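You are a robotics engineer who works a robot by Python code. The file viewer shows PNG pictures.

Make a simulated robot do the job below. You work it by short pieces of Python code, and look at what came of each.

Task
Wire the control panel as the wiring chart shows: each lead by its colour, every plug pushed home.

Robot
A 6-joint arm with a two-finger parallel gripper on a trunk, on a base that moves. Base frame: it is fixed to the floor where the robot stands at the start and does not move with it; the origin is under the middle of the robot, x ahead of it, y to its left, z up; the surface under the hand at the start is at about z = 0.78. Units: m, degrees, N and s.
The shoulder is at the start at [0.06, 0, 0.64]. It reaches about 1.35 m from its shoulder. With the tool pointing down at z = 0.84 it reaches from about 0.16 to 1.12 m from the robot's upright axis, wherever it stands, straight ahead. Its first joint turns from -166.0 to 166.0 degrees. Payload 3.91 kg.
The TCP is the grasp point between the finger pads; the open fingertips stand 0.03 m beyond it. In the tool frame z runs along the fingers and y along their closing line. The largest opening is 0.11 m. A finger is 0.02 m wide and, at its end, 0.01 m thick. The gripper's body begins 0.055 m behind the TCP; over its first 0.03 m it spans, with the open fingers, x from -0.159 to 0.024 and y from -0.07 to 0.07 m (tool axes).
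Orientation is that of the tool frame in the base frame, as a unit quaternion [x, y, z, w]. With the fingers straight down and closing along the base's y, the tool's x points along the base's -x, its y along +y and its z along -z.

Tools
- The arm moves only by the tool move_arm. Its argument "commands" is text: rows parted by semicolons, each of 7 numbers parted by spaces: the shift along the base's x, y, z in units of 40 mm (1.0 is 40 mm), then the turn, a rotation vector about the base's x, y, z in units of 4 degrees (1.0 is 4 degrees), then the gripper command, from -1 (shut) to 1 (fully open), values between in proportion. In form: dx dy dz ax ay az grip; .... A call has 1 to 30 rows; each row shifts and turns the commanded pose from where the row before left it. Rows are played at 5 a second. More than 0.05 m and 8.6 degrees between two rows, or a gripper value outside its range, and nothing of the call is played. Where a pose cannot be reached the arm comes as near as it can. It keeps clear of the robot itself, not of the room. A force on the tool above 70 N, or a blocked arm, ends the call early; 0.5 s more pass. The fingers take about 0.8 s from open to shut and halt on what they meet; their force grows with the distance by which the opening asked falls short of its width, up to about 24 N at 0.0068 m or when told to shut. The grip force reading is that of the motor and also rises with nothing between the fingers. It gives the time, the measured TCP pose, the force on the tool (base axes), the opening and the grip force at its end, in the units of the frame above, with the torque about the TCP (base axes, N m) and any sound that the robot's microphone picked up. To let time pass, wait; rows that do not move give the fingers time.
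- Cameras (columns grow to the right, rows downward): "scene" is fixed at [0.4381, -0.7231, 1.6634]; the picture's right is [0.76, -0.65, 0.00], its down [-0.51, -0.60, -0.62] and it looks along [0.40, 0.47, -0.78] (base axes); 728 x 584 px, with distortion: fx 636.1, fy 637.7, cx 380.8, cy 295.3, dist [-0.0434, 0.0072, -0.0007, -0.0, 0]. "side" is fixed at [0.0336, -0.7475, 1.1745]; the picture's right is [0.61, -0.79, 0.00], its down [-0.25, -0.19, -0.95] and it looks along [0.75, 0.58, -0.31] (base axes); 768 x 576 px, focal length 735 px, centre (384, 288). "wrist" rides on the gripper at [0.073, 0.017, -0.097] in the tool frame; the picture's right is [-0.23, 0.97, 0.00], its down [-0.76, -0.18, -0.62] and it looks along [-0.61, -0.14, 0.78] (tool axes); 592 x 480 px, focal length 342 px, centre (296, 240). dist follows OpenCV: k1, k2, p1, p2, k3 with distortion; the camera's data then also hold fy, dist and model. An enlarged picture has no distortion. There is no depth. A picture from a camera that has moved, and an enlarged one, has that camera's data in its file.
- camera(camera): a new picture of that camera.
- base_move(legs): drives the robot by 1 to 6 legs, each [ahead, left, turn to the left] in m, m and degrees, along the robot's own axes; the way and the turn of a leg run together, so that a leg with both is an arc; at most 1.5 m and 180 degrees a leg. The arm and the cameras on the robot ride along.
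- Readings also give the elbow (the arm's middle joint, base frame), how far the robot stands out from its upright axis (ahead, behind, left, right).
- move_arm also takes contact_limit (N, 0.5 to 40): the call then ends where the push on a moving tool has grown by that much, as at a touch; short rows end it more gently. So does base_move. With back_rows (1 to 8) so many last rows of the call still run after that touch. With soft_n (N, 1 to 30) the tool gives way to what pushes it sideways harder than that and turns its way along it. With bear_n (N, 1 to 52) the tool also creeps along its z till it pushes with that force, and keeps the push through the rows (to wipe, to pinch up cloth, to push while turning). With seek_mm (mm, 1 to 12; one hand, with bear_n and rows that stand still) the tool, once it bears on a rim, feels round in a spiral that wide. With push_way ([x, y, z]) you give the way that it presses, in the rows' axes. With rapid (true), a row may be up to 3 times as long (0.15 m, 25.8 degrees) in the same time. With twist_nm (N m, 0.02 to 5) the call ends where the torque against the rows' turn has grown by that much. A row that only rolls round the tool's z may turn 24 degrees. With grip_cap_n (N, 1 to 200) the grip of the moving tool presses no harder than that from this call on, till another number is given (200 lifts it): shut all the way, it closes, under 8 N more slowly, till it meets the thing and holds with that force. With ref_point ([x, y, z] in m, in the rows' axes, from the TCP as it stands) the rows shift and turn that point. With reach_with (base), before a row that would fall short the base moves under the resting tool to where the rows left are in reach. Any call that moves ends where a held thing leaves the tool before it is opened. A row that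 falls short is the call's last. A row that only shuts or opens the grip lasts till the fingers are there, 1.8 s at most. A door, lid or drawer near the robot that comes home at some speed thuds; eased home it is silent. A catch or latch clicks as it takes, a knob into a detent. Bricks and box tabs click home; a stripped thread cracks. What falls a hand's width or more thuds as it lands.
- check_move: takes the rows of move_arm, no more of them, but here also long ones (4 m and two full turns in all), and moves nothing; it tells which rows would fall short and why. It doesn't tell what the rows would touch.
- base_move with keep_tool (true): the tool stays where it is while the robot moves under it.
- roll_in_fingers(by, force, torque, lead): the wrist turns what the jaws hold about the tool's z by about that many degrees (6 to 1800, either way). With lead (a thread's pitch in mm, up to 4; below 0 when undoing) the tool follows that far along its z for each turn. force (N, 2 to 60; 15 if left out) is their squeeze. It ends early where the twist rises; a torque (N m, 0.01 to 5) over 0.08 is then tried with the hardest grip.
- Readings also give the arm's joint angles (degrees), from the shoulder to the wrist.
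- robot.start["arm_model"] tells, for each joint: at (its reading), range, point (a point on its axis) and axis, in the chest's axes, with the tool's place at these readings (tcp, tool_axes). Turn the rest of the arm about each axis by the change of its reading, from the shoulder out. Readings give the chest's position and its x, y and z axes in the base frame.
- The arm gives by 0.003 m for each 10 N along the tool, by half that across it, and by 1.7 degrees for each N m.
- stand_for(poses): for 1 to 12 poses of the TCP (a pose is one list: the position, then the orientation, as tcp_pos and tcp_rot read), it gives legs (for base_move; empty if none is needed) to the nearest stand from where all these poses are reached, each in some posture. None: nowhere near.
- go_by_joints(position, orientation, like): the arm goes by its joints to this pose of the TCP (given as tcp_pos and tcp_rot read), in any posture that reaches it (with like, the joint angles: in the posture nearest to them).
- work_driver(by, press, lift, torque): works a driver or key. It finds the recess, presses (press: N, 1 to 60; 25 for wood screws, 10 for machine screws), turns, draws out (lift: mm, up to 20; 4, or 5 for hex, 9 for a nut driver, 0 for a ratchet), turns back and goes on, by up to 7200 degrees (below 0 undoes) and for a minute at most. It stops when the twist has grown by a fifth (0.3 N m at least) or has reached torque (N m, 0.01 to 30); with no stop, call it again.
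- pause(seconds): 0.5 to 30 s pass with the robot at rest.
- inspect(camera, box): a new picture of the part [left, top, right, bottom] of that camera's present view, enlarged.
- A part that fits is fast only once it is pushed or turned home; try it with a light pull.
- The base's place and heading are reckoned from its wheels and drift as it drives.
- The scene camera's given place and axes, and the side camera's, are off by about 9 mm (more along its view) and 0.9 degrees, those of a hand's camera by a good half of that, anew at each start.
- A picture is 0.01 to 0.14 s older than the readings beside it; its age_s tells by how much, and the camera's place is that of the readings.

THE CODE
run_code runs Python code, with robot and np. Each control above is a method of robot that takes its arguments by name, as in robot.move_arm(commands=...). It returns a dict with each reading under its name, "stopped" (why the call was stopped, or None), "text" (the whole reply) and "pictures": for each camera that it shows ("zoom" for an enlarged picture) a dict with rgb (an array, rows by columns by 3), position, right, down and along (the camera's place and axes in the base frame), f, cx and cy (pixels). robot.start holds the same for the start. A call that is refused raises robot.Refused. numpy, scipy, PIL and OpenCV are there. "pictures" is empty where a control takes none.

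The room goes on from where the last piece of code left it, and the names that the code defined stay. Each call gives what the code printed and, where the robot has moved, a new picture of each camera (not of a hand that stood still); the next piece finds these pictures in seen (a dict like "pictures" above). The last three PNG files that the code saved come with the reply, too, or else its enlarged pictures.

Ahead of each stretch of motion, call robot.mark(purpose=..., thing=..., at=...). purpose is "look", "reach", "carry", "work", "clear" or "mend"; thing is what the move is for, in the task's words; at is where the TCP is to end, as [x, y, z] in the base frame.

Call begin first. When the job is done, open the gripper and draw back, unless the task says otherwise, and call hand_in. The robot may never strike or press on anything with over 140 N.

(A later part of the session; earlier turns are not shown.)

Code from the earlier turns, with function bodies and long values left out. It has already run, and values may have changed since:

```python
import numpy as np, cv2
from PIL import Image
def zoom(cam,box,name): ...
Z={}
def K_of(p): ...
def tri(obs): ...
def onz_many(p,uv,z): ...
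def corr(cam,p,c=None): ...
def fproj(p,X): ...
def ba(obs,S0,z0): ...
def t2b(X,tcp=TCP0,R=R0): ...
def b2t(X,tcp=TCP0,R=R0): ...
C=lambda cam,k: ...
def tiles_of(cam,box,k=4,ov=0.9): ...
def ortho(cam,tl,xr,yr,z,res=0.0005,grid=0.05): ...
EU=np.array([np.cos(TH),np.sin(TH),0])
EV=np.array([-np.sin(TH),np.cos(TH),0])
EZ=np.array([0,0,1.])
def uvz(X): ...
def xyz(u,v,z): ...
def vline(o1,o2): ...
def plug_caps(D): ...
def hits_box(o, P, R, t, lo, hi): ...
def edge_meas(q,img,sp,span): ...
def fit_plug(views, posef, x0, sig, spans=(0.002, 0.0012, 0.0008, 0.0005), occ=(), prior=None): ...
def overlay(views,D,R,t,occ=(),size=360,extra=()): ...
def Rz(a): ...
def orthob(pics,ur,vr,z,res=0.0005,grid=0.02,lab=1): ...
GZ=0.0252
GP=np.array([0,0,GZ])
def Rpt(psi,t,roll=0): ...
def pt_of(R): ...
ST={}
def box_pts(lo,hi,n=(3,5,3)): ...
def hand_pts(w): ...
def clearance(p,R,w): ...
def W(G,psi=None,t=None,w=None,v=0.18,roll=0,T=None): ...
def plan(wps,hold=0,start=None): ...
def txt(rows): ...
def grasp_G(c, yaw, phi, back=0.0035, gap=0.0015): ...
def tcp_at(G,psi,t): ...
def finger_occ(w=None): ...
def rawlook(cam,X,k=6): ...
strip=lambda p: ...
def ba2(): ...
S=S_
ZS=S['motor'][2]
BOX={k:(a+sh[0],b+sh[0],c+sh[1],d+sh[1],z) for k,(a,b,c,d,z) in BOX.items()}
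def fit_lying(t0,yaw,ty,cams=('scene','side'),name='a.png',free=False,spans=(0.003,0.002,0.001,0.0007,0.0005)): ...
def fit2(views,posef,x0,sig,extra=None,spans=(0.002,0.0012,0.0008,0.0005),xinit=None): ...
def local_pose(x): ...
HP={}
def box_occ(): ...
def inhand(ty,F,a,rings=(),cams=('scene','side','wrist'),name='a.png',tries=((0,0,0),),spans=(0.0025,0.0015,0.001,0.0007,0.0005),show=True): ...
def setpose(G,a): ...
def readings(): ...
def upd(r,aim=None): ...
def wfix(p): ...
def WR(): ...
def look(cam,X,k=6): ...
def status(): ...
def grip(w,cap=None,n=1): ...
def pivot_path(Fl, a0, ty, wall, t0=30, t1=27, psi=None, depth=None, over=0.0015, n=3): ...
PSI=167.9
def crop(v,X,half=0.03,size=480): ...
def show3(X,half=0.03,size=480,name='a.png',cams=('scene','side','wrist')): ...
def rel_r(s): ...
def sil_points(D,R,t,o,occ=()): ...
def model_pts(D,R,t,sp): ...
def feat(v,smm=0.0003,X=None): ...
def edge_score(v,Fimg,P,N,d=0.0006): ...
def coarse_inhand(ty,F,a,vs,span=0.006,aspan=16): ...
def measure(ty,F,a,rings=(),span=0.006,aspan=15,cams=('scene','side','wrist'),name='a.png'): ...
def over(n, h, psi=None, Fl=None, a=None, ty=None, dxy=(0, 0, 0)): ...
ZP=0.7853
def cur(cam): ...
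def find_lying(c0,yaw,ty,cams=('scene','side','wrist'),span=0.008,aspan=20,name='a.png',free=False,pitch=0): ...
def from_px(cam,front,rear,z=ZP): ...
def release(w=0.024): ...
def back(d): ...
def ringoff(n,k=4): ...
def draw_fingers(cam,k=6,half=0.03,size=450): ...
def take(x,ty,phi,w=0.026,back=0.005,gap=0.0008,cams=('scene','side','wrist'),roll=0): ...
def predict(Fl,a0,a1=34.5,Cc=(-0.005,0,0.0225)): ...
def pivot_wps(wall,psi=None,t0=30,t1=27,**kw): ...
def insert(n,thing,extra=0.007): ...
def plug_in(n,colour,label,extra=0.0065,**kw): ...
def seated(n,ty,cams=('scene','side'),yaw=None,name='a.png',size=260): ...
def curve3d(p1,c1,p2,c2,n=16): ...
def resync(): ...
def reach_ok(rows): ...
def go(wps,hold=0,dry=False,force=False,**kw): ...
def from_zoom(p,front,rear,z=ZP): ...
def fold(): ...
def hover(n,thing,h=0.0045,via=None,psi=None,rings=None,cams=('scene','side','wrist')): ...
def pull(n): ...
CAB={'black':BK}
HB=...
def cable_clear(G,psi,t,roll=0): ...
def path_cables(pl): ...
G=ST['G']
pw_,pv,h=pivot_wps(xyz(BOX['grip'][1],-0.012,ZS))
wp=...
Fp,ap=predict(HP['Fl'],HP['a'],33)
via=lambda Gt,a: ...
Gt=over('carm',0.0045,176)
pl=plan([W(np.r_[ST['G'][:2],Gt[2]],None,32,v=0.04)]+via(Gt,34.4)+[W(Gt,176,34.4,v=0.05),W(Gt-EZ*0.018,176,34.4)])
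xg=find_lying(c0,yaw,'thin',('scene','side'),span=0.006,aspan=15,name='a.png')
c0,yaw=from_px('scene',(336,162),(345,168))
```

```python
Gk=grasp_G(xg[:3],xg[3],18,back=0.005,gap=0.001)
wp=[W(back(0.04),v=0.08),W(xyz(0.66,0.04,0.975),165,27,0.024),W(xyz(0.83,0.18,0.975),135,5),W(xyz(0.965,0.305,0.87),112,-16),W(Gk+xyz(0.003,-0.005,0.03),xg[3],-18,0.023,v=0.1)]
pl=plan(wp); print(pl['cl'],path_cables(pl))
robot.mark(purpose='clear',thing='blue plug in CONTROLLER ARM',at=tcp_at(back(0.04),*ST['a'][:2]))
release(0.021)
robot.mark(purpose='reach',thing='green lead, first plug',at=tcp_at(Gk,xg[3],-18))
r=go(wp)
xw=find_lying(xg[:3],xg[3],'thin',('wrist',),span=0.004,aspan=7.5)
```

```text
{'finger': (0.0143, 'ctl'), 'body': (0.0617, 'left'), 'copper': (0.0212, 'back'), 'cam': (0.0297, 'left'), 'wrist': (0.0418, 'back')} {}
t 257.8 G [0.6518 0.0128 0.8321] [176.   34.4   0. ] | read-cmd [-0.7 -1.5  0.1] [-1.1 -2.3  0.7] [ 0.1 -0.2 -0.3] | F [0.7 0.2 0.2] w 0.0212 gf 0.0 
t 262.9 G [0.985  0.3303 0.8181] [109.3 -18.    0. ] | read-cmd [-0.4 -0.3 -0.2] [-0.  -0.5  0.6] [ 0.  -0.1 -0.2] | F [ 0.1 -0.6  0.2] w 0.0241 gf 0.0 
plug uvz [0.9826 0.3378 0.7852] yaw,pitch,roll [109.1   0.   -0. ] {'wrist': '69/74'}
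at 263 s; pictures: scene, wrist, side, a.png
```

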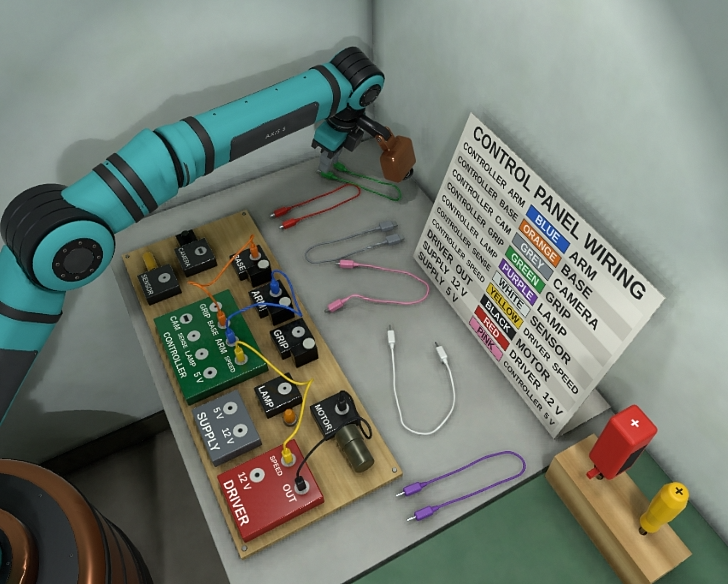

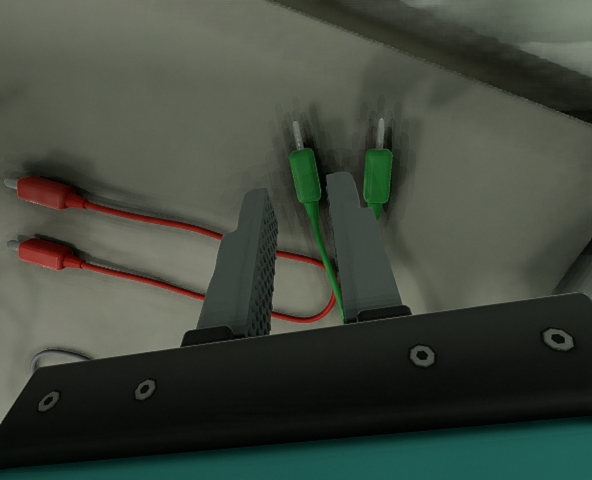

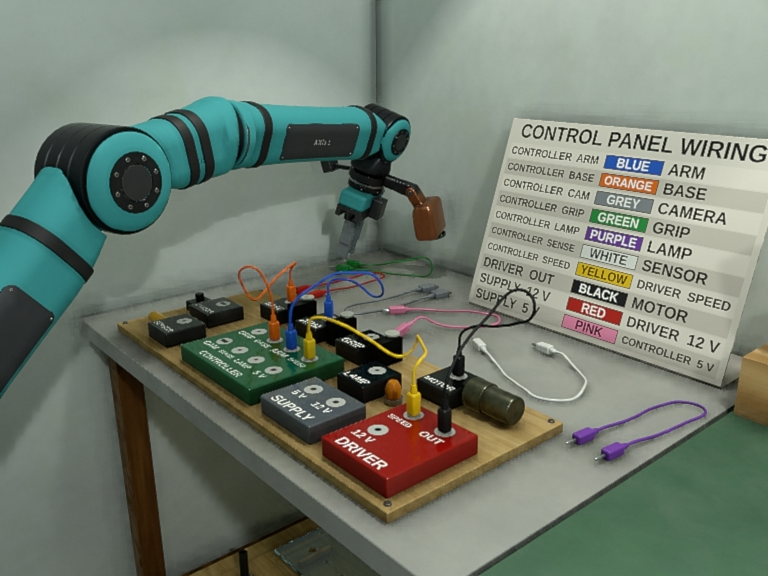

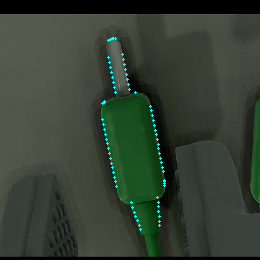

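```python
xx=xw.copy(); xx[:2]=(xw[:2]*2+xg[:2])/3; xx[2]=ZP
xh=take(xx,'thin',18,w=0.022,gap=0.001)
Z['b1']=zoom('scene',[180,230,330,370],'b.png'); Z['b2']=zoom('side',[225,250,415,370],'c.png')
```

```text
t 264.2 G [0.9841 0.3341 0.7882] [109.1 -18.    0. ] | read-cmd [-0.6 -0.2  0.4] [-0.4 -1.8  1.1] [-0.3 -0.1 -0.1] | F [-0.4 -0.6  0.3] w 0.0233 gf 0.0 
t 265.8 G [0.9841 0.3341 0.7882] [109.1 -18.    0. ] | read-cmd [-0.8 -0.1  1.2] [-0.7 -1.8  1. ] [-0.4 -0.3 -0.2] | F [-0.1 -0.1  0.4] w 0.0115 gf 8.8 
  expected F [15.8  0.  33.3]
  inhand F [15.28 -0.08 33.27] a,yaw,roll [72.4  0.3 -0.4] dp [-1.35  0.07 -0.16] {'scene': '19/20', 'side': '28/35', 'wrist': '28/32'} sd [0.26 0.62] 0.22
  tip uvz [0.9669 0.3602 0.7851] axis [-0.5162  0.8565  0.0077] finger gap mm 6.0 g 17.0
at 266 s; pictures: scene, wrist, side, a.png, b.png, c.png
```

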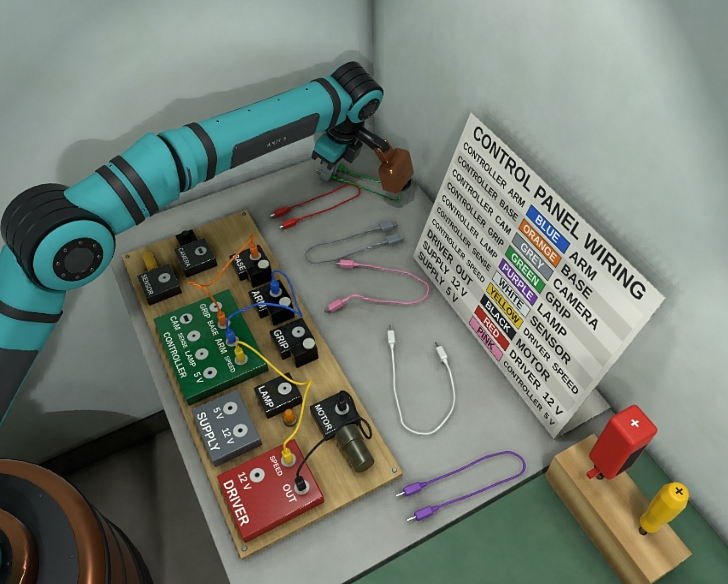

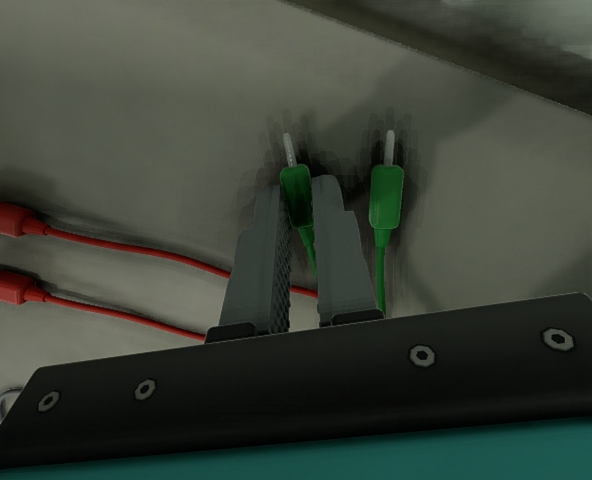

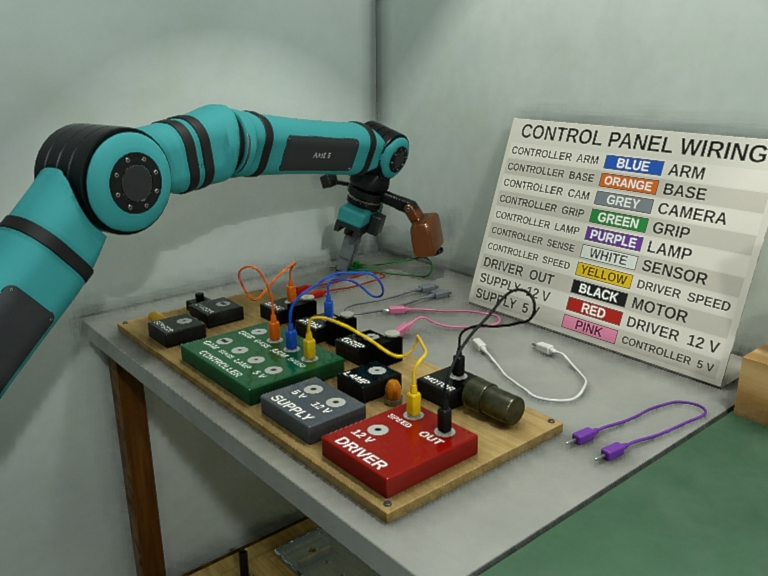

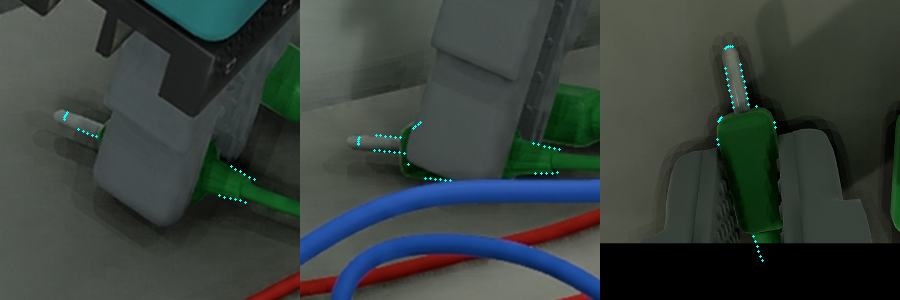

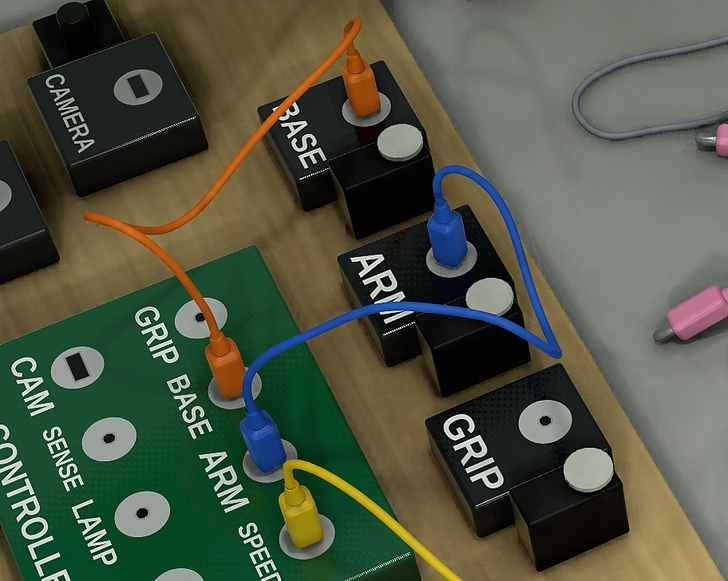

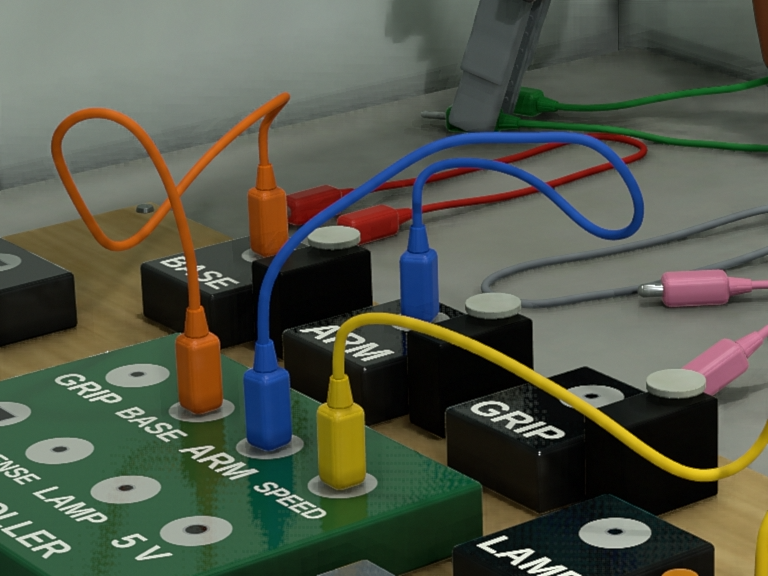

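```python
CAB['blue']=curve3d(C('scene','b1'),[(250,402),(250,380),(265,355),(300,332),(350,313),(400,306),(450,310),(500,323),(540,343),(558,355),(548,335),(530,285),(513,230),(492,192),(468,174),(448,171),(438,182),(441,202)],
  C('side','b2'),[(265,342),(266,295),(283,255),(325,215),(390,172),(450,143),(510,137),(570,138),(610,155),(635,190),(638,218),(618,234),(590,227),(550,195),(510,171),(470,162),(432,171),(419,190),(418,225)],24)
print(np.round(uvz(CAB['blue']),3).tolist())
for psi in (148,168,188,208,228,248,258,278):
    G_=over('grip',-0.0134,psi,np.array([0.005,0,0.043]),33,'thin'); R=Rpt(psi,33)
    print(psi,cable_clear(G_,psi,33),clearance(G_-R@GP,R,0.02)['finger'])
```

```text
[[0.658, 0.017, 0.847], [0.658, 0.013, 0.859], [0.662, 0.011, 0.872], [0.67, 0.012, 0.879], [0.678, 0.008, 0.887], [0.689, 0.004, 0.893], [0.696, -0.002, 0.899], [0.706, -0.008, 0.904], [0.716, -0.015, 0.908], [0.724, -0.021, 0.909], [0.733, -0.028, 0.909], [0.742, -0.036, 0.908], [0.749, -0.042, 0.904], [0.757, -0.044, 0.892], [0.763, -0.037, 0.876], [0.766, -0.019, 0.869], [0.768, -0.004, 0.869], [0.77, 0.01, 0.871], [0.772, 0.022, 0.872], [0.774, 0.037, 0.873], [0.773, 0.052, 0.872], [0.769, 0.065, 0.87], [0.762, 0.075, 0.863], [0.759, 0.075, 0.849]]
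148 {'orange/cam': -2, 'orange/stalk': 10, 'blue/finger': 5, 'blue/body': -10} (0.0083, 'grip')
168 {'blue/finger': 5, 'blue/body': -9} (0.0083, 'grip')
188 {'blue/finger': 3, 'blue/body': -3} (0.005, 'sv1')
208 {'blue/body': 3} (0.0035, 'sv1')
228 {'blue/finger': 9, 'blue/body': 6} (0.0052, 'sv1')
248 {'yellow/cam': 4, 'blue/finger': 6, 'blue/body': 8} (0.0083, 'grip')
258 {'black/cam': 11, 'yellow/cam': 10, 'blue/finger': 5, 'blue/body': 10} (0.0083, 'grip')
278 {'blue/finger': 5} (0.007, 'sv1')
at 266 s; pictures: none, as the robot has not moved
```

```python
HP['Fl']=np.array([0.0158,0,0.0333])
ZB=0.7912
pw_,pv,h=pivot_wps(xyz(0.795,0.262,ZB),t0=28,t1=26,depth=0.006)
G=ST['G']
wp=[W(G+xyz(-0.004,-0.006,0.04),113,-12,v=0.1),W(xyz(0.90,0.285,0.86),145,12),W(pv[0][0]-h*0.008+EZ*0.026,PSI,28,v=0.12)]+pw_
pl=plan(wp); print(pl['cl'],path_cables(pl))
robot.mark(purpose='carry',thing='green lead, first plug: tip it upright on the way to GRIP',at=tcp_at(pv[-1][0],PSI,26))
r=go(wp)
Fp,ap=predict(HP['Fl'],HP['a'],32)
xh=measure('thin',Fp,ap,['camera'],span=0.005,aspan=10)
```

```text
{'finger': (0.0121, 'table'), 'body': (0.0501, 'left'), 'copper': (0.0211, 'back'), 'cam': (0.0171, 'left'), 'wrist': (0.0394, 'left')} {}
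t 270.9 G [0.7923 0.262  0.8152] [167.9  26.    0. ] | read-cmd [ 0.5 -0.2 -0.6] [ 0.5 -1.  -0.1] [-0.  -0.1 -0.3] | F [ 0.9 -0.   0.8] w 0.0117 gf 6.7 
  coarse [((23.0), (5.1), (42.0), 29.5), ((22.8), (5.1), (42.0), 32.0), ((20.6), (3.0), (45.5), 24.5)]
  ring camera [-1.19  2.36  0.  ] 12.49 23 False
  inhand F [ 4.54  0.28 42.94] a,yaw,roll [29.6  0.2  1.9] dp [-0.34  0.92 -0.37] {'scene': '13/13', 'side': '19/19', 'wrist': '28/29'} sd [0.53 0.62] 0.26
  tip uvz [0.7948 0.2633 0.7835] axis [-0.0625  0.004  -0.998 ] finger gap mm 8.6 g 17.7
at 271 s; pictures: scene, wrist, side, a.png
```

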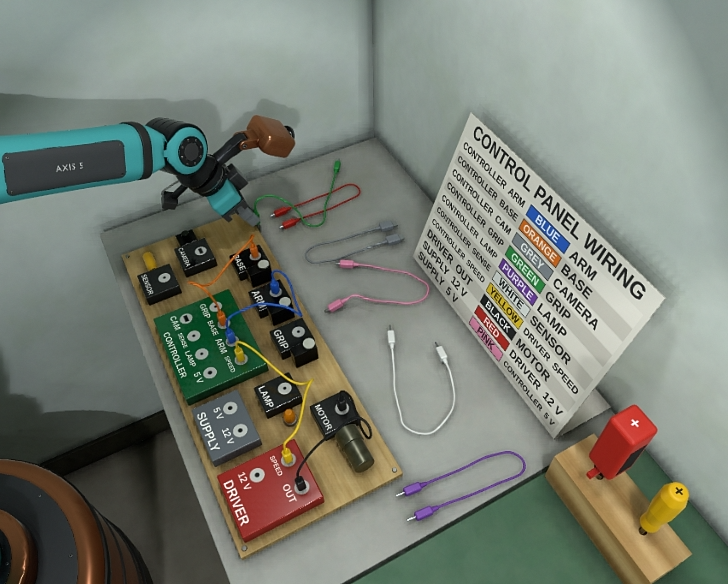

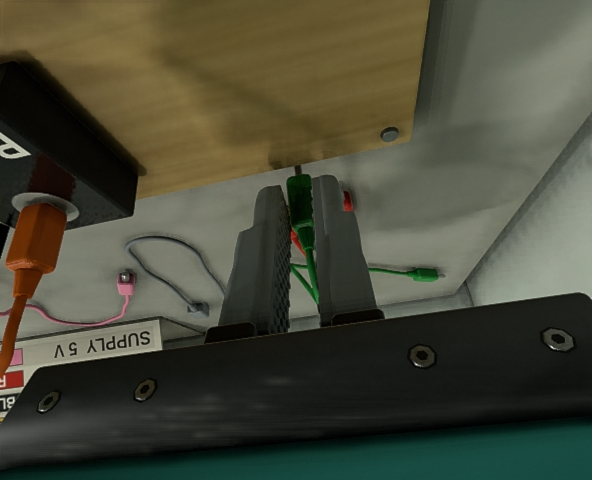

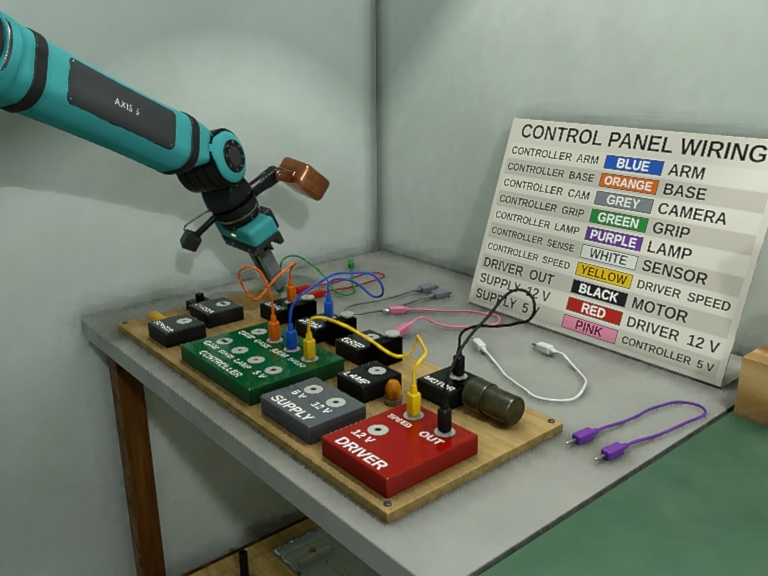

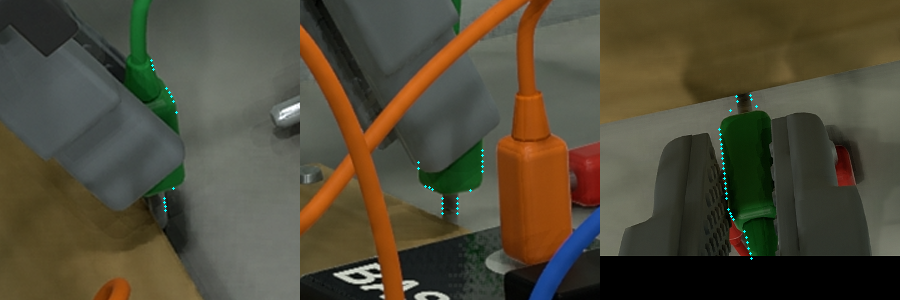

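```python
import types
names=[k for k,v in globals().items() if isinstance(v,types.FunctionType)]
print(HB,GP,GZ)
Z['s1']=zoom('scene',[130,60,560,405],'a.png')
Z['d1']=zoom('side',[100,120,620,510],'b.png')
r=robot.camera(camera='wrist'); Image.fromarray(r['pictures']['wrist']['rgb']).save('c.png')
```

```text
{'finger': ([-0.01, -0.024, -0.055], [0.01, 0.024, 0.03]), 'body': ([-0.03, -0.07, -0.11], [0.024, 0.07, -0.055]), 'cam': ([0.058, -0.003, -0.135], [0.102, 0.04, -0.088]), 'stalk': ([0.02, 0, -0.15], [0.07, 0.03, -0.115]), 'copper': ([-0.159, -0.03, -0.125], [-0.105, 0.05, -0.053]), 'arm': ([-0.11, -0.015, -0.145], [-0.03, 0.03, -0.105]), 'wrist': ([-0.05, -0.05, -0.26], [0.05, 0.05, -0.11])} [0.     0.     0.0252] 0.0252
at 271 s; pictures: a.png, b.png, c.png
```

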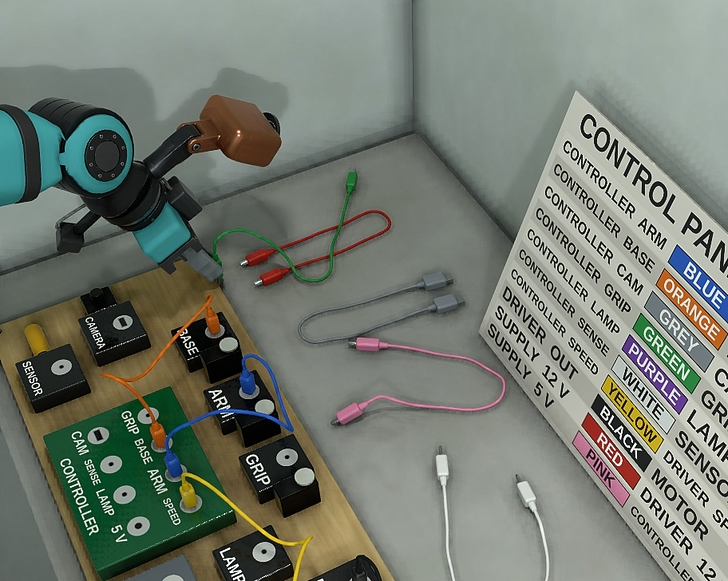

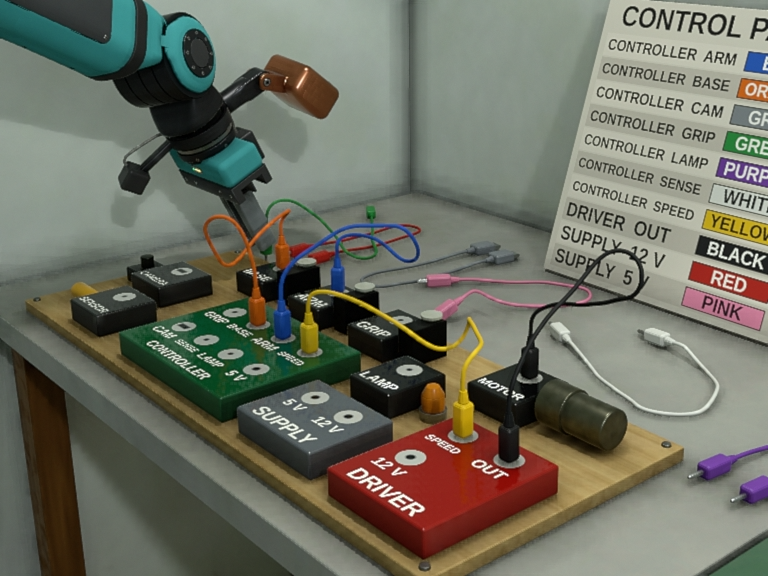

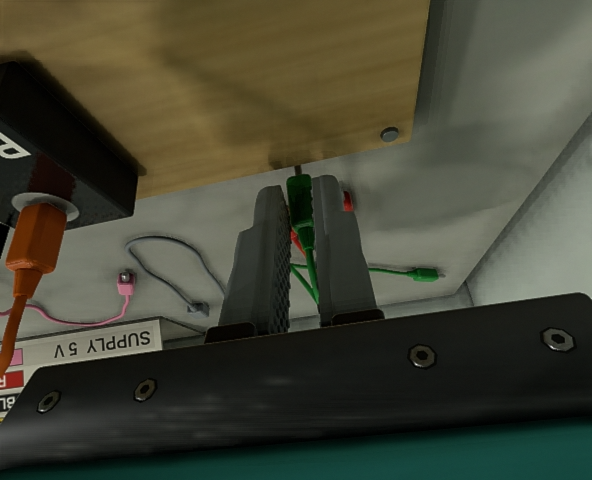

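```python
fold()
G=ST['G']; hb=-Rz(ST['a'][0])[:,0]
Gt=xyz(0.90,0.27,1.15)
wps=[W(G+hb*0.002+EZ*0.015,None,28,v=0.04),W(xyz(0.83,0.265,0.93),PSI,30,v=0.16),W(Gt,PSI,30,v=0.16)]
pl=go(wps,dry=True); print(path_cables(pl))
robot.mark(purpose='carry',thing='green lead, lifted clear of the red lead',at=tcp_at(Gt,PSI,30))
r=go(wps,grip_cap_n=200)
Image.fromarray(np.zeros((4,4,3),np.uint8)).save('z.png')
```

```text
16 rows {'finger': (0.0176, 'board'), 'body': (0.0656, 'base'), 'copper': (0.1067, 'left'), 'cam': (0.0577, 'lens'), 'wrist': (0.0774, 'left')} every row is in reach
{}
t 274.5 G [0.9  0.27 1.15] [167.9  30.    0. ] | read-cmd [-0.2 -2.8 -0.4] [-0.8 -3.6  0.4] [ 0.1 -0.2 -0.1] | F [0.9 0.3 0.6] w 0.0111 gf 24.0
at 275 s; pictures: scene, wrist, side
```

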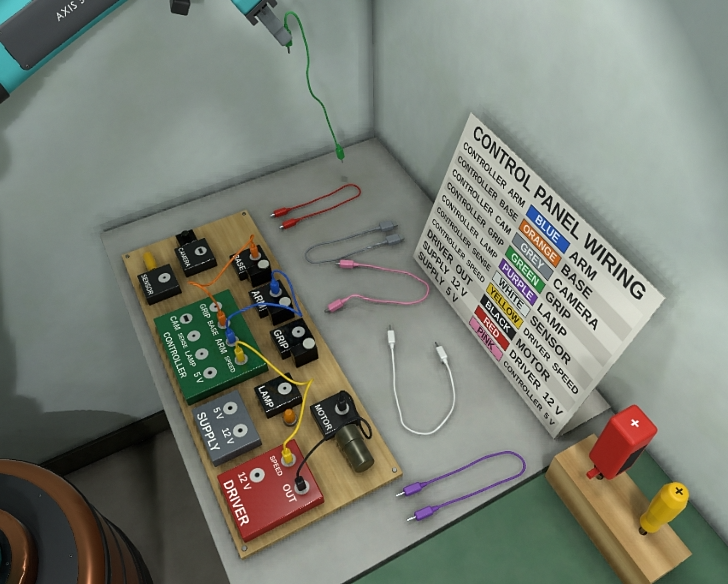

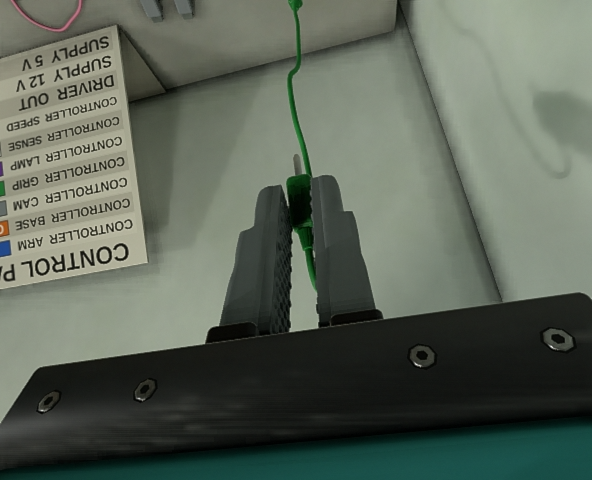

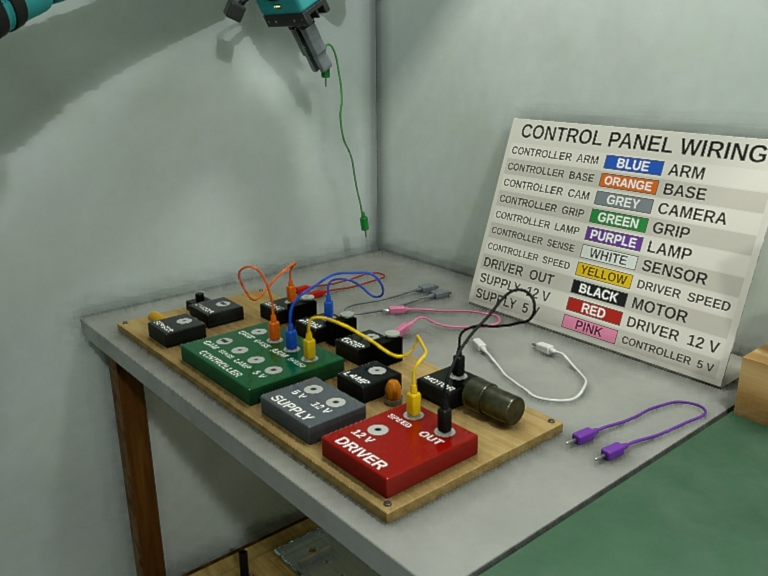

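```python
X,_=tri([(cur('scene'),(340,152)),(cur('side'),(364,222))])[:2]
print(uvz(X),uvz(X-ST['G']))
X2=tri([(cur('scene'),(342,163)),(cur('side'),(366,236))])[0]; print('tip',uvz(X2))
p=cur('scene')
im=orthob([Z['s1'] if False else cur('scene')],(0.55,1.1),(-0.42,0.40),0.79,res=0.0008,grid=0.05)
Image.fromarray(im).save('a.png')
for k,v in CAB.items(): print(k); print(np.round(uvz(v),3).tolist())
print({k:np.round(v,3).tolist() for k,v in BOX.items()})
```

```text
[0.9865 0.2803 0.8822] [ 0.0865  0.0103 -0.2678]
tip [0.9879 0.277  0.857 ]
black
[[0.761, -0.18, 0.847], [0.761, -0.187, 0.872], [0.763, -0.211, 0.883], [0.758, -0.235, 0.891], [0.753, -0.26, 0.902], [0.751, -0.284, 0.914], [0.753, -0.289, 0.933], [0.751, -0.276, 0.943], [0.739, -0.265, 0.938], [0.725, -0.261, 0.924], [0.71, -0.26, 0.913], [0.694, -0.26, 0.905], [0.679, -0.261, 0.894], [0.664, -0.266, 0.888], [0.66, -0.262, 0.867], [0.655, -0.264, 0.848]]
orange
[[0.658, 0.056, 0.847], [0.658, 0.058, 0.857], [0.657, 0.057, 0.869], [0.655, 0.058, 0.881], [0.652, 0.058, 0.893], [0.647, 0.061, 0.903], [0.64, 0.065, 0.912], [0.633, 0.072, 0.913], [0.629, 0.081, 0.907], [0.633, 0.091, 0.893], [0.641, 0.098, 0.878], [0.651, 0.104, 0.865], [0.663, 0.11, 0.857], [0.674, 0.115, 0.856], [0.684, 0.116, 0.863], [0.694, 0.121, 0.866], [0.703, 0.124, 0.869], [0.714, 0.13, 0.872], [0.724, 0.135, 0.875], [0.735, 0.14, 0.877], [0.747, 0.145, 0.879], [0.759, 0.154, 0.877], [0.758, 0.166, 0.863], [0.76, 0.173, 0.847]]
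yellow
[[0.658, -0.027, 0.849], [0.658, -0.029, 0.862], [0.666, -0.037, 0.867], [0.673, -0.047, 0.867], [0.679, -0.056, 0.863], [0.683, -0.066, 0.861], [0.687, -0.077, 0.857], [0.692, -0.086, 0.852], [0.696, -0.094, 0.847], [0.701, -0.104, 0.841], [0.707, -0.11, 0.835], [0.715, -0.119, 0.832], [0.724, -0.123, 0.83], [0.735, -0.128, 0.836], [0.733, -0.137, 0.852], [0.729, -0.145, 0.86], [0.72, -0.156, 0.864], [0.713, -0.166, 0.866], [0.712, -0.17, 0.858], [0.714, -0.162, 0.843], [0.714, -0.162, 0.843], [0.703, -0.173, 0.846], [0.691, -0.184, 0.849], [0.679, -0.195, 0.852], [0.668, -0.207, 0.855], [0.656, -0.218, 0.858]]
blue
[[0.658, 0.017, 0.847], [0.658, 0.013, 0.859], [0.662, 0.011, 0.872], [0.67, 0.012, 0.879], [0.678, 0.008, 0.887], [0.689, 0.004, 0.893], [0.696, -0.002, 0.899], [0.706, -0.008, 0.904], [0.716, -0.015, 0.908], [0.724, -0.021, 0.909], [0.733, -0.028, 0.909], [0.742, -0.036, 0.908], [0.749, -0.042, 0.904], [0.757, -0.044, 0.892], [0.763, -0.037, 0.876], [0.766, -0.019, 0.869], [0.768, -0.004, 0.869], [0.77, 0.01, 0.871], [0.772, 0.022, 0.872], [0.774, 0.037, 0.873], [0.773, 0.052, 0.872], [0.769, 0.065, 0.87], [0.762, 0.075, 0.863], [0.759, 0.075, 0.849]]
{'motor': [0.718, 0.777, -0.206, -0.154, 0.813], 'can': [0.723, 0.766, -0.28, -0.21, 0.826], 'grip': [0.718, 0.777, -0.043, 0.003, 0.813], 'arm': [0.718, 0.777, 0.052, 0.098, 0.813], 'base': [0.718, 0.777, 0.147, 0.193, 0.813], 'sv1': [0.728, 0.774, -0.071, -0.05, 0.83], 'sv2': [0.728, 0.774, 0.024, 0.045, 0.83], 'sv3': [0.728, 0.774, 0.119, 0.14, 0.83], 'lamp': [0.656, 0.715, -0.131, -0.083, 0.813], 'led': [0.67, 0.694, -0.165, -0.14, 0.82], 'drv': [0.558, 0.676, -0.29, -0.191, 0.813], 'sup': [0.558, 0.633, -0.167, -0.074, 0.813], 'ctl': [0.558, 0.691, -0.052, 0.121, 0.813], 'camb': [0.635, 0.694, 0.2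, 0.258, 0.813], 'lens': [0.643, 0.678, 0.26, 0.295, 0.825], 'sens': [0.558, 0.617, 0.17, 0.228, 0.813], 'board': [0.548, 0.795, -0.305, 0.305, 0.791], 'holder': [0.958, 1.118, -0.7, -0.385, 0.95]}
at 275 s; pictures: a.png
```

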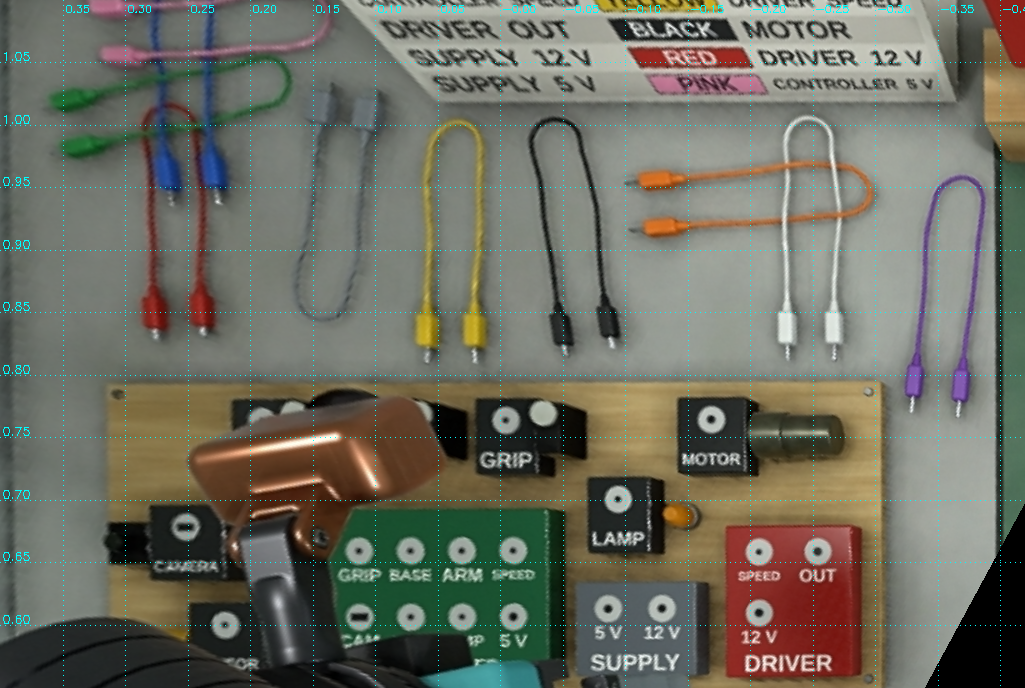

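```python
for psi in range(70,330,10):
    G=over('grip',0.0045,psi,a=30.3); G2=G-EZ*0.022
    R=Rpt(psi,30.3)
    cl=clearance(G2-R@GP,R,0.021)
    print(psi,cable_clear(G,psi,30.3),cable_clear(G2,psi,30.3),{k:v for k,v in cl.items() if v[0]<0.02})
Z['s1']=zoom('scene',[190,220,340,400],'a.png')
Z['d1']=zoom('side',[230,240,450,405],'b.png')
```

```text
70 {'blue/finger': -10} {'blue/finger': -10, 'blue/body': 11} {'finger': (0.0044, 'grip')}
80 {'blue/finger': -9} {'orange/cam': 11, 'blue/finger': -9, 'blue/body': 8} {'finger': (0.0044, 'grip')}
90 {'blue/finger': -9} {'orange/cam': 7, 'blue/finger': -7, 'blue/body': 4} {'finger': (0.0044, 'grip')}
100 {'blue/finger': -7} {'orange/cam': 5, 'blue/finger': -2, 'blue/body': -1} {'finger': (0.0044, 'grip')}
110 {'blue/finger': -5} {'orange/cam': 3, 'blue/finger': 2, 'blue/body': -5} {'finger': (0.0044, 'grip')}
120 {'blue/finger': -3, 'blue/body': 11} {'orange/cam': 9, 'blue/finger': 6, 'blue/body': -8} {'finger': (0.0044, 'grip')}
130 {'orange/cam': 0, 'blue/finger': -2, 'blue/body': 8} {'orange/cam': -4, 'orange/stalk': 9, 'blue/finger': 7, 'blue/body': -11} {'finger': (0.0044, 'grip')}
140 {'orange/cam': -12, 'blue/finger': -9, 'blue/body': 7} {'orange/cam': -19, 'orange/stalk': 7, 'blue/finger': 7, 'blue/body': -12} {'finger': (0.0044, 'grip')}
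150 {'orange/cam': 4, 'blue/finger': -10, 'blue/body': 6} {'orange/cam': 2, 'blue/finger': 8, 'blue/body': -12} {'finger': (0.0044, 'grip')}
160 {'blue/finger': -9, 'blue/body': 6} {'blue/finger': 8, 'blue/body': -12} {'finger': (0.0044, 'grip')}
170 {'blue/finger': -9, 'blue/body': 8} {'blue/finger': 8, 'blue/body': -11} {'finger': (0.0044, 'grip')}
180 {'blue/finger': -9, 'blue/body': 10} {'blue/finger': 8, 'blue/body': -9} {'finger': (0.0044, 'grip')}
190 {'blue/finger': -5} {'blue/finger': 7, 'blue/body': -7} {'finger': (0.0042, 'sv1')}
200 {'blue/finger': -2} {'blue/finger': 9, 'blue/body': -4} {'finger': (0.0033, 'sv1')}
210 {'blue/finger': 1} {'blue/body': -2} {'finger': (0.0033, 'sv1')}
220 {'blue/finger': -1} {'blue/finger': 10, 'blue/body': 0} {'finger': (0.004, 'sv1')}
230 {'blue/finger': -3} {'blue/finger': 8, 'blue/body': 1} {'finger': (0.0044, 'grip')}
240 {'blue/finger': -4} {'yellow/cam': 7, 'blue/finger': 7, 'blue/body': 2} {'finger': (0.0044, 'grip')}
250 {'blue/finger': -5} {'yellow/cam': 7, 'blue/finger': 6, 'blue/body': 3} {'finger': (0.0044, 'grip')}
260 {'blue/finger': -6} {'blue/finger': 5, 'blue/body': 5} {'finger': (0.0044, 'grip')}
270 {'blue/finger': -7} {'black/cam': 11, 'blue/finger': 5, 'blue/body': 6} {'finger': (0.0044, 'grip')}
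280 {'blue/finger': -6} {'blue/finger': 5, 'blue/body': 8} {'finger': (0.0044, 'grip')}
290 {'blue/finger': -6} {'blue/finger': 5, 'blue/body': 10} {'finger': (0.0044, 'grip')}
300 {'blue/finger': -5} {'blue/finger': 6} {'finger': (0.0039, 'sv1')}
310 {'blue/finger': -3} {'blue/finger': 8} {'finger': (0.0036, 'sv1')}
320 {'blue/finger': -2} {'blue/finger': 10} {'finger': (0.0041, 'sv1')}
at 278 s; pictures: a.png, b.png
```

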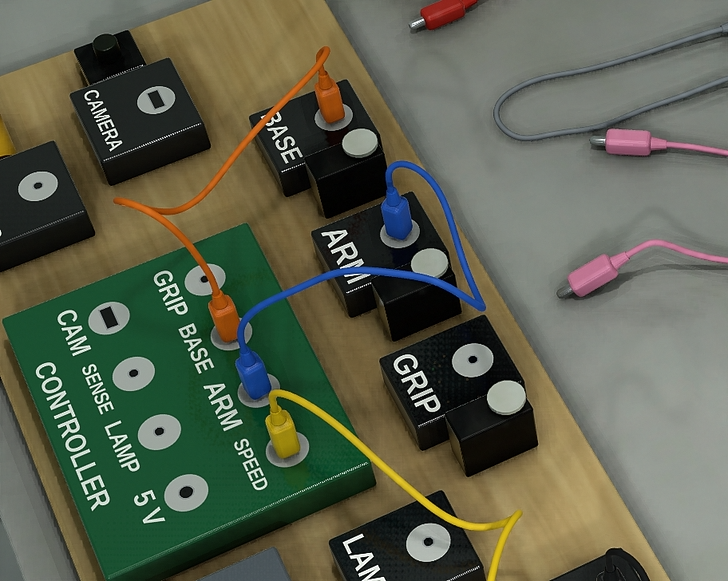

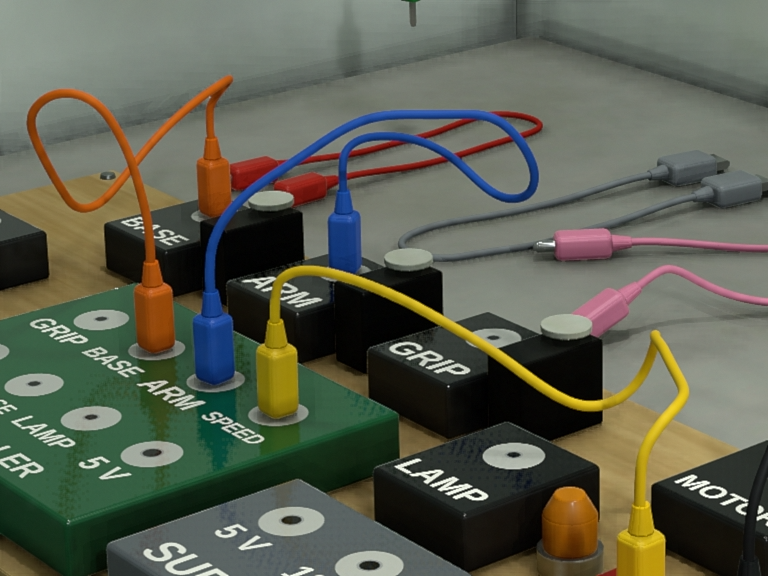

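```python
def omap(ur=(0.55,1.1),vr=(-0.42,0.40),z=0.785,res=0.0008,grid=0.05,name='a.png'):
    p=corr('scene',robot.camera(camera='scene')['pictures']['scene'])
    Image.fromarray(orthob([p],ur,vr,z,res=res,grid=grid)).save(name); return p
p=omap()
```

```text
at 279 s; pictures: a.png
```

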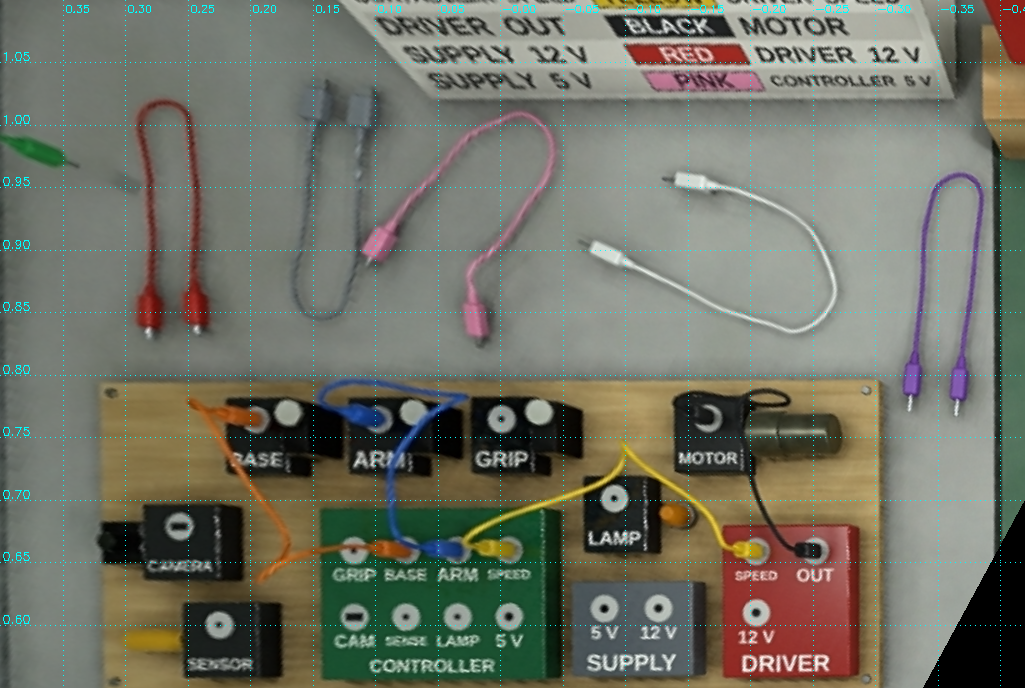

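```python
wps=[W(xyz(0.84,0.0,1.145),205,30,v=0.2),W(xyz(0.807,-0.235,1.10),235,30,v=0.16)]
pl=go(wps,dry=True); print(path_cables(pl))
robot.mark(purpose='carry',thing='green lead to GRIP',at=tcp_at(wps[-1]['G'],235,30))
r=go(wps,hold=2)
Image.fromarray(np.zeros((4,4,3),np.uint8)).save('z.png')
```

```text
19 rows {'finger': (0.1416, 'left'), 'body': (0.0939, 'left'), 'copper': (0.1118, 'left'), 'cam': (0.1278, 'left'), 'wrist': (0.0858, 'left')} every row is in reach
{}
t 283.6 G [ 0.807 -0.235  1.1  ] [235.  30.   0.] | read-cmd [-0.1 -3.8  0.4] [ 1.2 -2.9  1.5] [-0.1 -0.2 -0.5] | F [ 0.  -0.1 -0. ] w 0.0111 gf 24.2
at 284 s; pictures: scene, wrist, side
```

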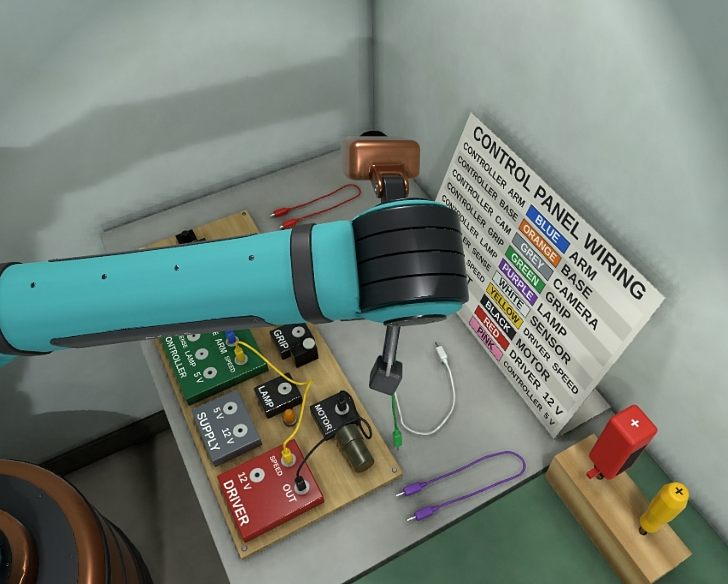

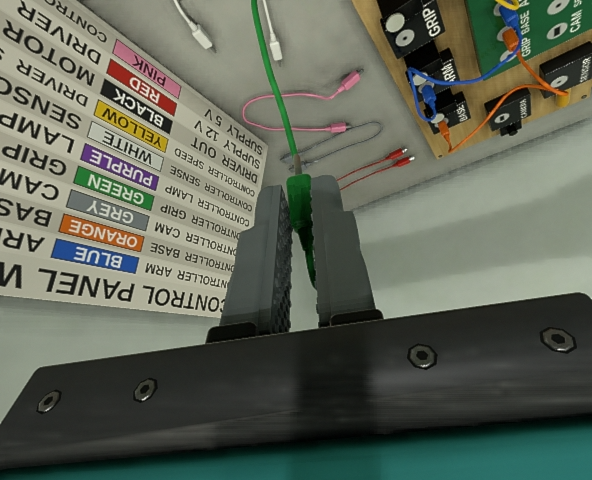

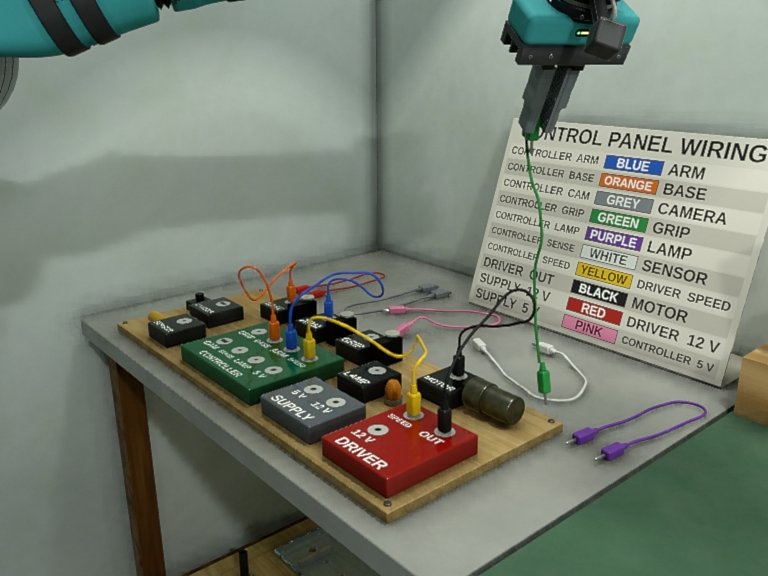

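```python
def gtip(cam,box,col='green'):
    p=robot.inspect(camera=cam,box=box)['pictures']['zoom']; return corr(cam,p)
ims=[]
for i in range(3):
    a=gtip('scene',[330,340,470,470]); b=gtip('side',[470,310,630,430])
    ims.append(np.hstack([cv2.resize(a['rgb'],(420,330)),cv2.resize(b['rgb'],(440,330))]))
Image.fromarray(np.vstack(ims)).save('a.png')
print(uvz(tri([(cur('scene'),(398,449)),(cur('side'),(546,402))])[0]))
```

```text
[ 0.8049 -0.2728  0.8002]
at 287 s; pictures: a.png
```

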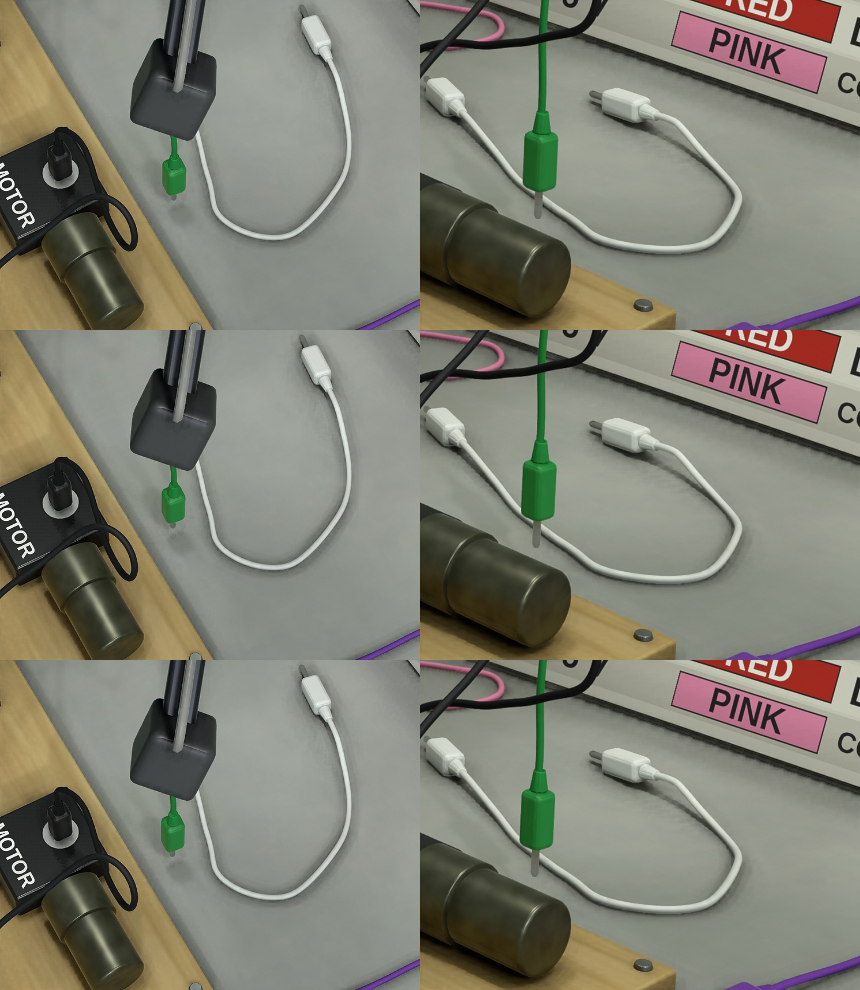

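```python
ha,wa=a['rgb'].shape[:2]; hb_,wb=b['rgb'].shape[:2]
X=tri([(a,(172*wa/420,(856-660)*ha/330)),(b,((535-420)*wb/440,(875-660)*hb_/330))])[0]
print(uvz(X),uvz(X-ST['G']))
```

```text
[ 0.8149 -0.2154  0.7928] [ 0.0079  0.0196 -0.3072]
at 287 s; pictures: none, as the robot has not moved
```

```python
psi=235; a=HP['a']+0.7; Gt=over('grip',0.0045,psi,a=a); print(uvz(Gt))
wps=[W(xyz(0.817,-0.172,1.088),psi,30,v=0.07),W(xyz(0.83,-0.125,1.03),psi,30,v=0.09),W(xyz(0.828,-0.075,0.93),psi,30,v=0.14),W(np.r_[(Gt+EU*0.04-EV*0.008)[:2],Gt[2]+0.008],psi,a,v=0.12),W(Gt,psi,a,v=0.05)]
pl=go(wps,dry=True); print(path_cables(pl))
robot.mark(purpose='carry',thing='green plug to GRIP',at=tcp_at(Gt,psi,a))
r=go(wps,hold=1)
F0=HP['Fl'].copy()
inhand(HP['ty'],HP['Fl'],HP['a'],['grip'],spans=(0.0013,0.0009,0.0006,0.0005))
e=HP['tipw']-S['grip']; print('tip-socket',np.round(uvz(e)*1000,2),'F moved',np.round((HP['Fl']-F0)*1000,1))
```

```text
[ 0.7576 -0.0252  0.8487]
24 rows {'finger': (0.016, 'sv1'), 'body': (0.0766, 'sv1'), 'copper': (0.1493, 'sv2'), 'cam': (0.0855, 'led'), 'wrist': (0.1442, 'led')} every row is in reach
{'blue/finger': -9}
t 292.3 G [ 0.7576 -0.0252  0.8487] [235.   30.3   0. ] | read-cmd [-1.4 -2.   0.3] [ 0.2 -2.2  1.5] [-0.1  0.  -0.5] | F [-0.  -0.7 -0.1] w 0.0111 gf 24.0 
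  ring grip [ 1.22 -0.26  0.  ] 10.48 85 True
  inhand F [ 3.72  0.09 42.49] a,yaw,roll [32.1  0.4  1.3] dp [-1.11  0.35 -0.09] {'side': '32/35', 'wrist': '26/26'} sd [0.48 0.86] 1.33
  tip uvz [ 0.7583 -0.02    0.8184] axis [-0.0179 -0.0262 -0.9995] finger gap mm 7.3 g 16.6
tip-socket [-0.99  0.37  5.21] F moved [-0.8 -0.2 -0.4]
at 292 s; pictures: scene, wrist, side, a.png
```

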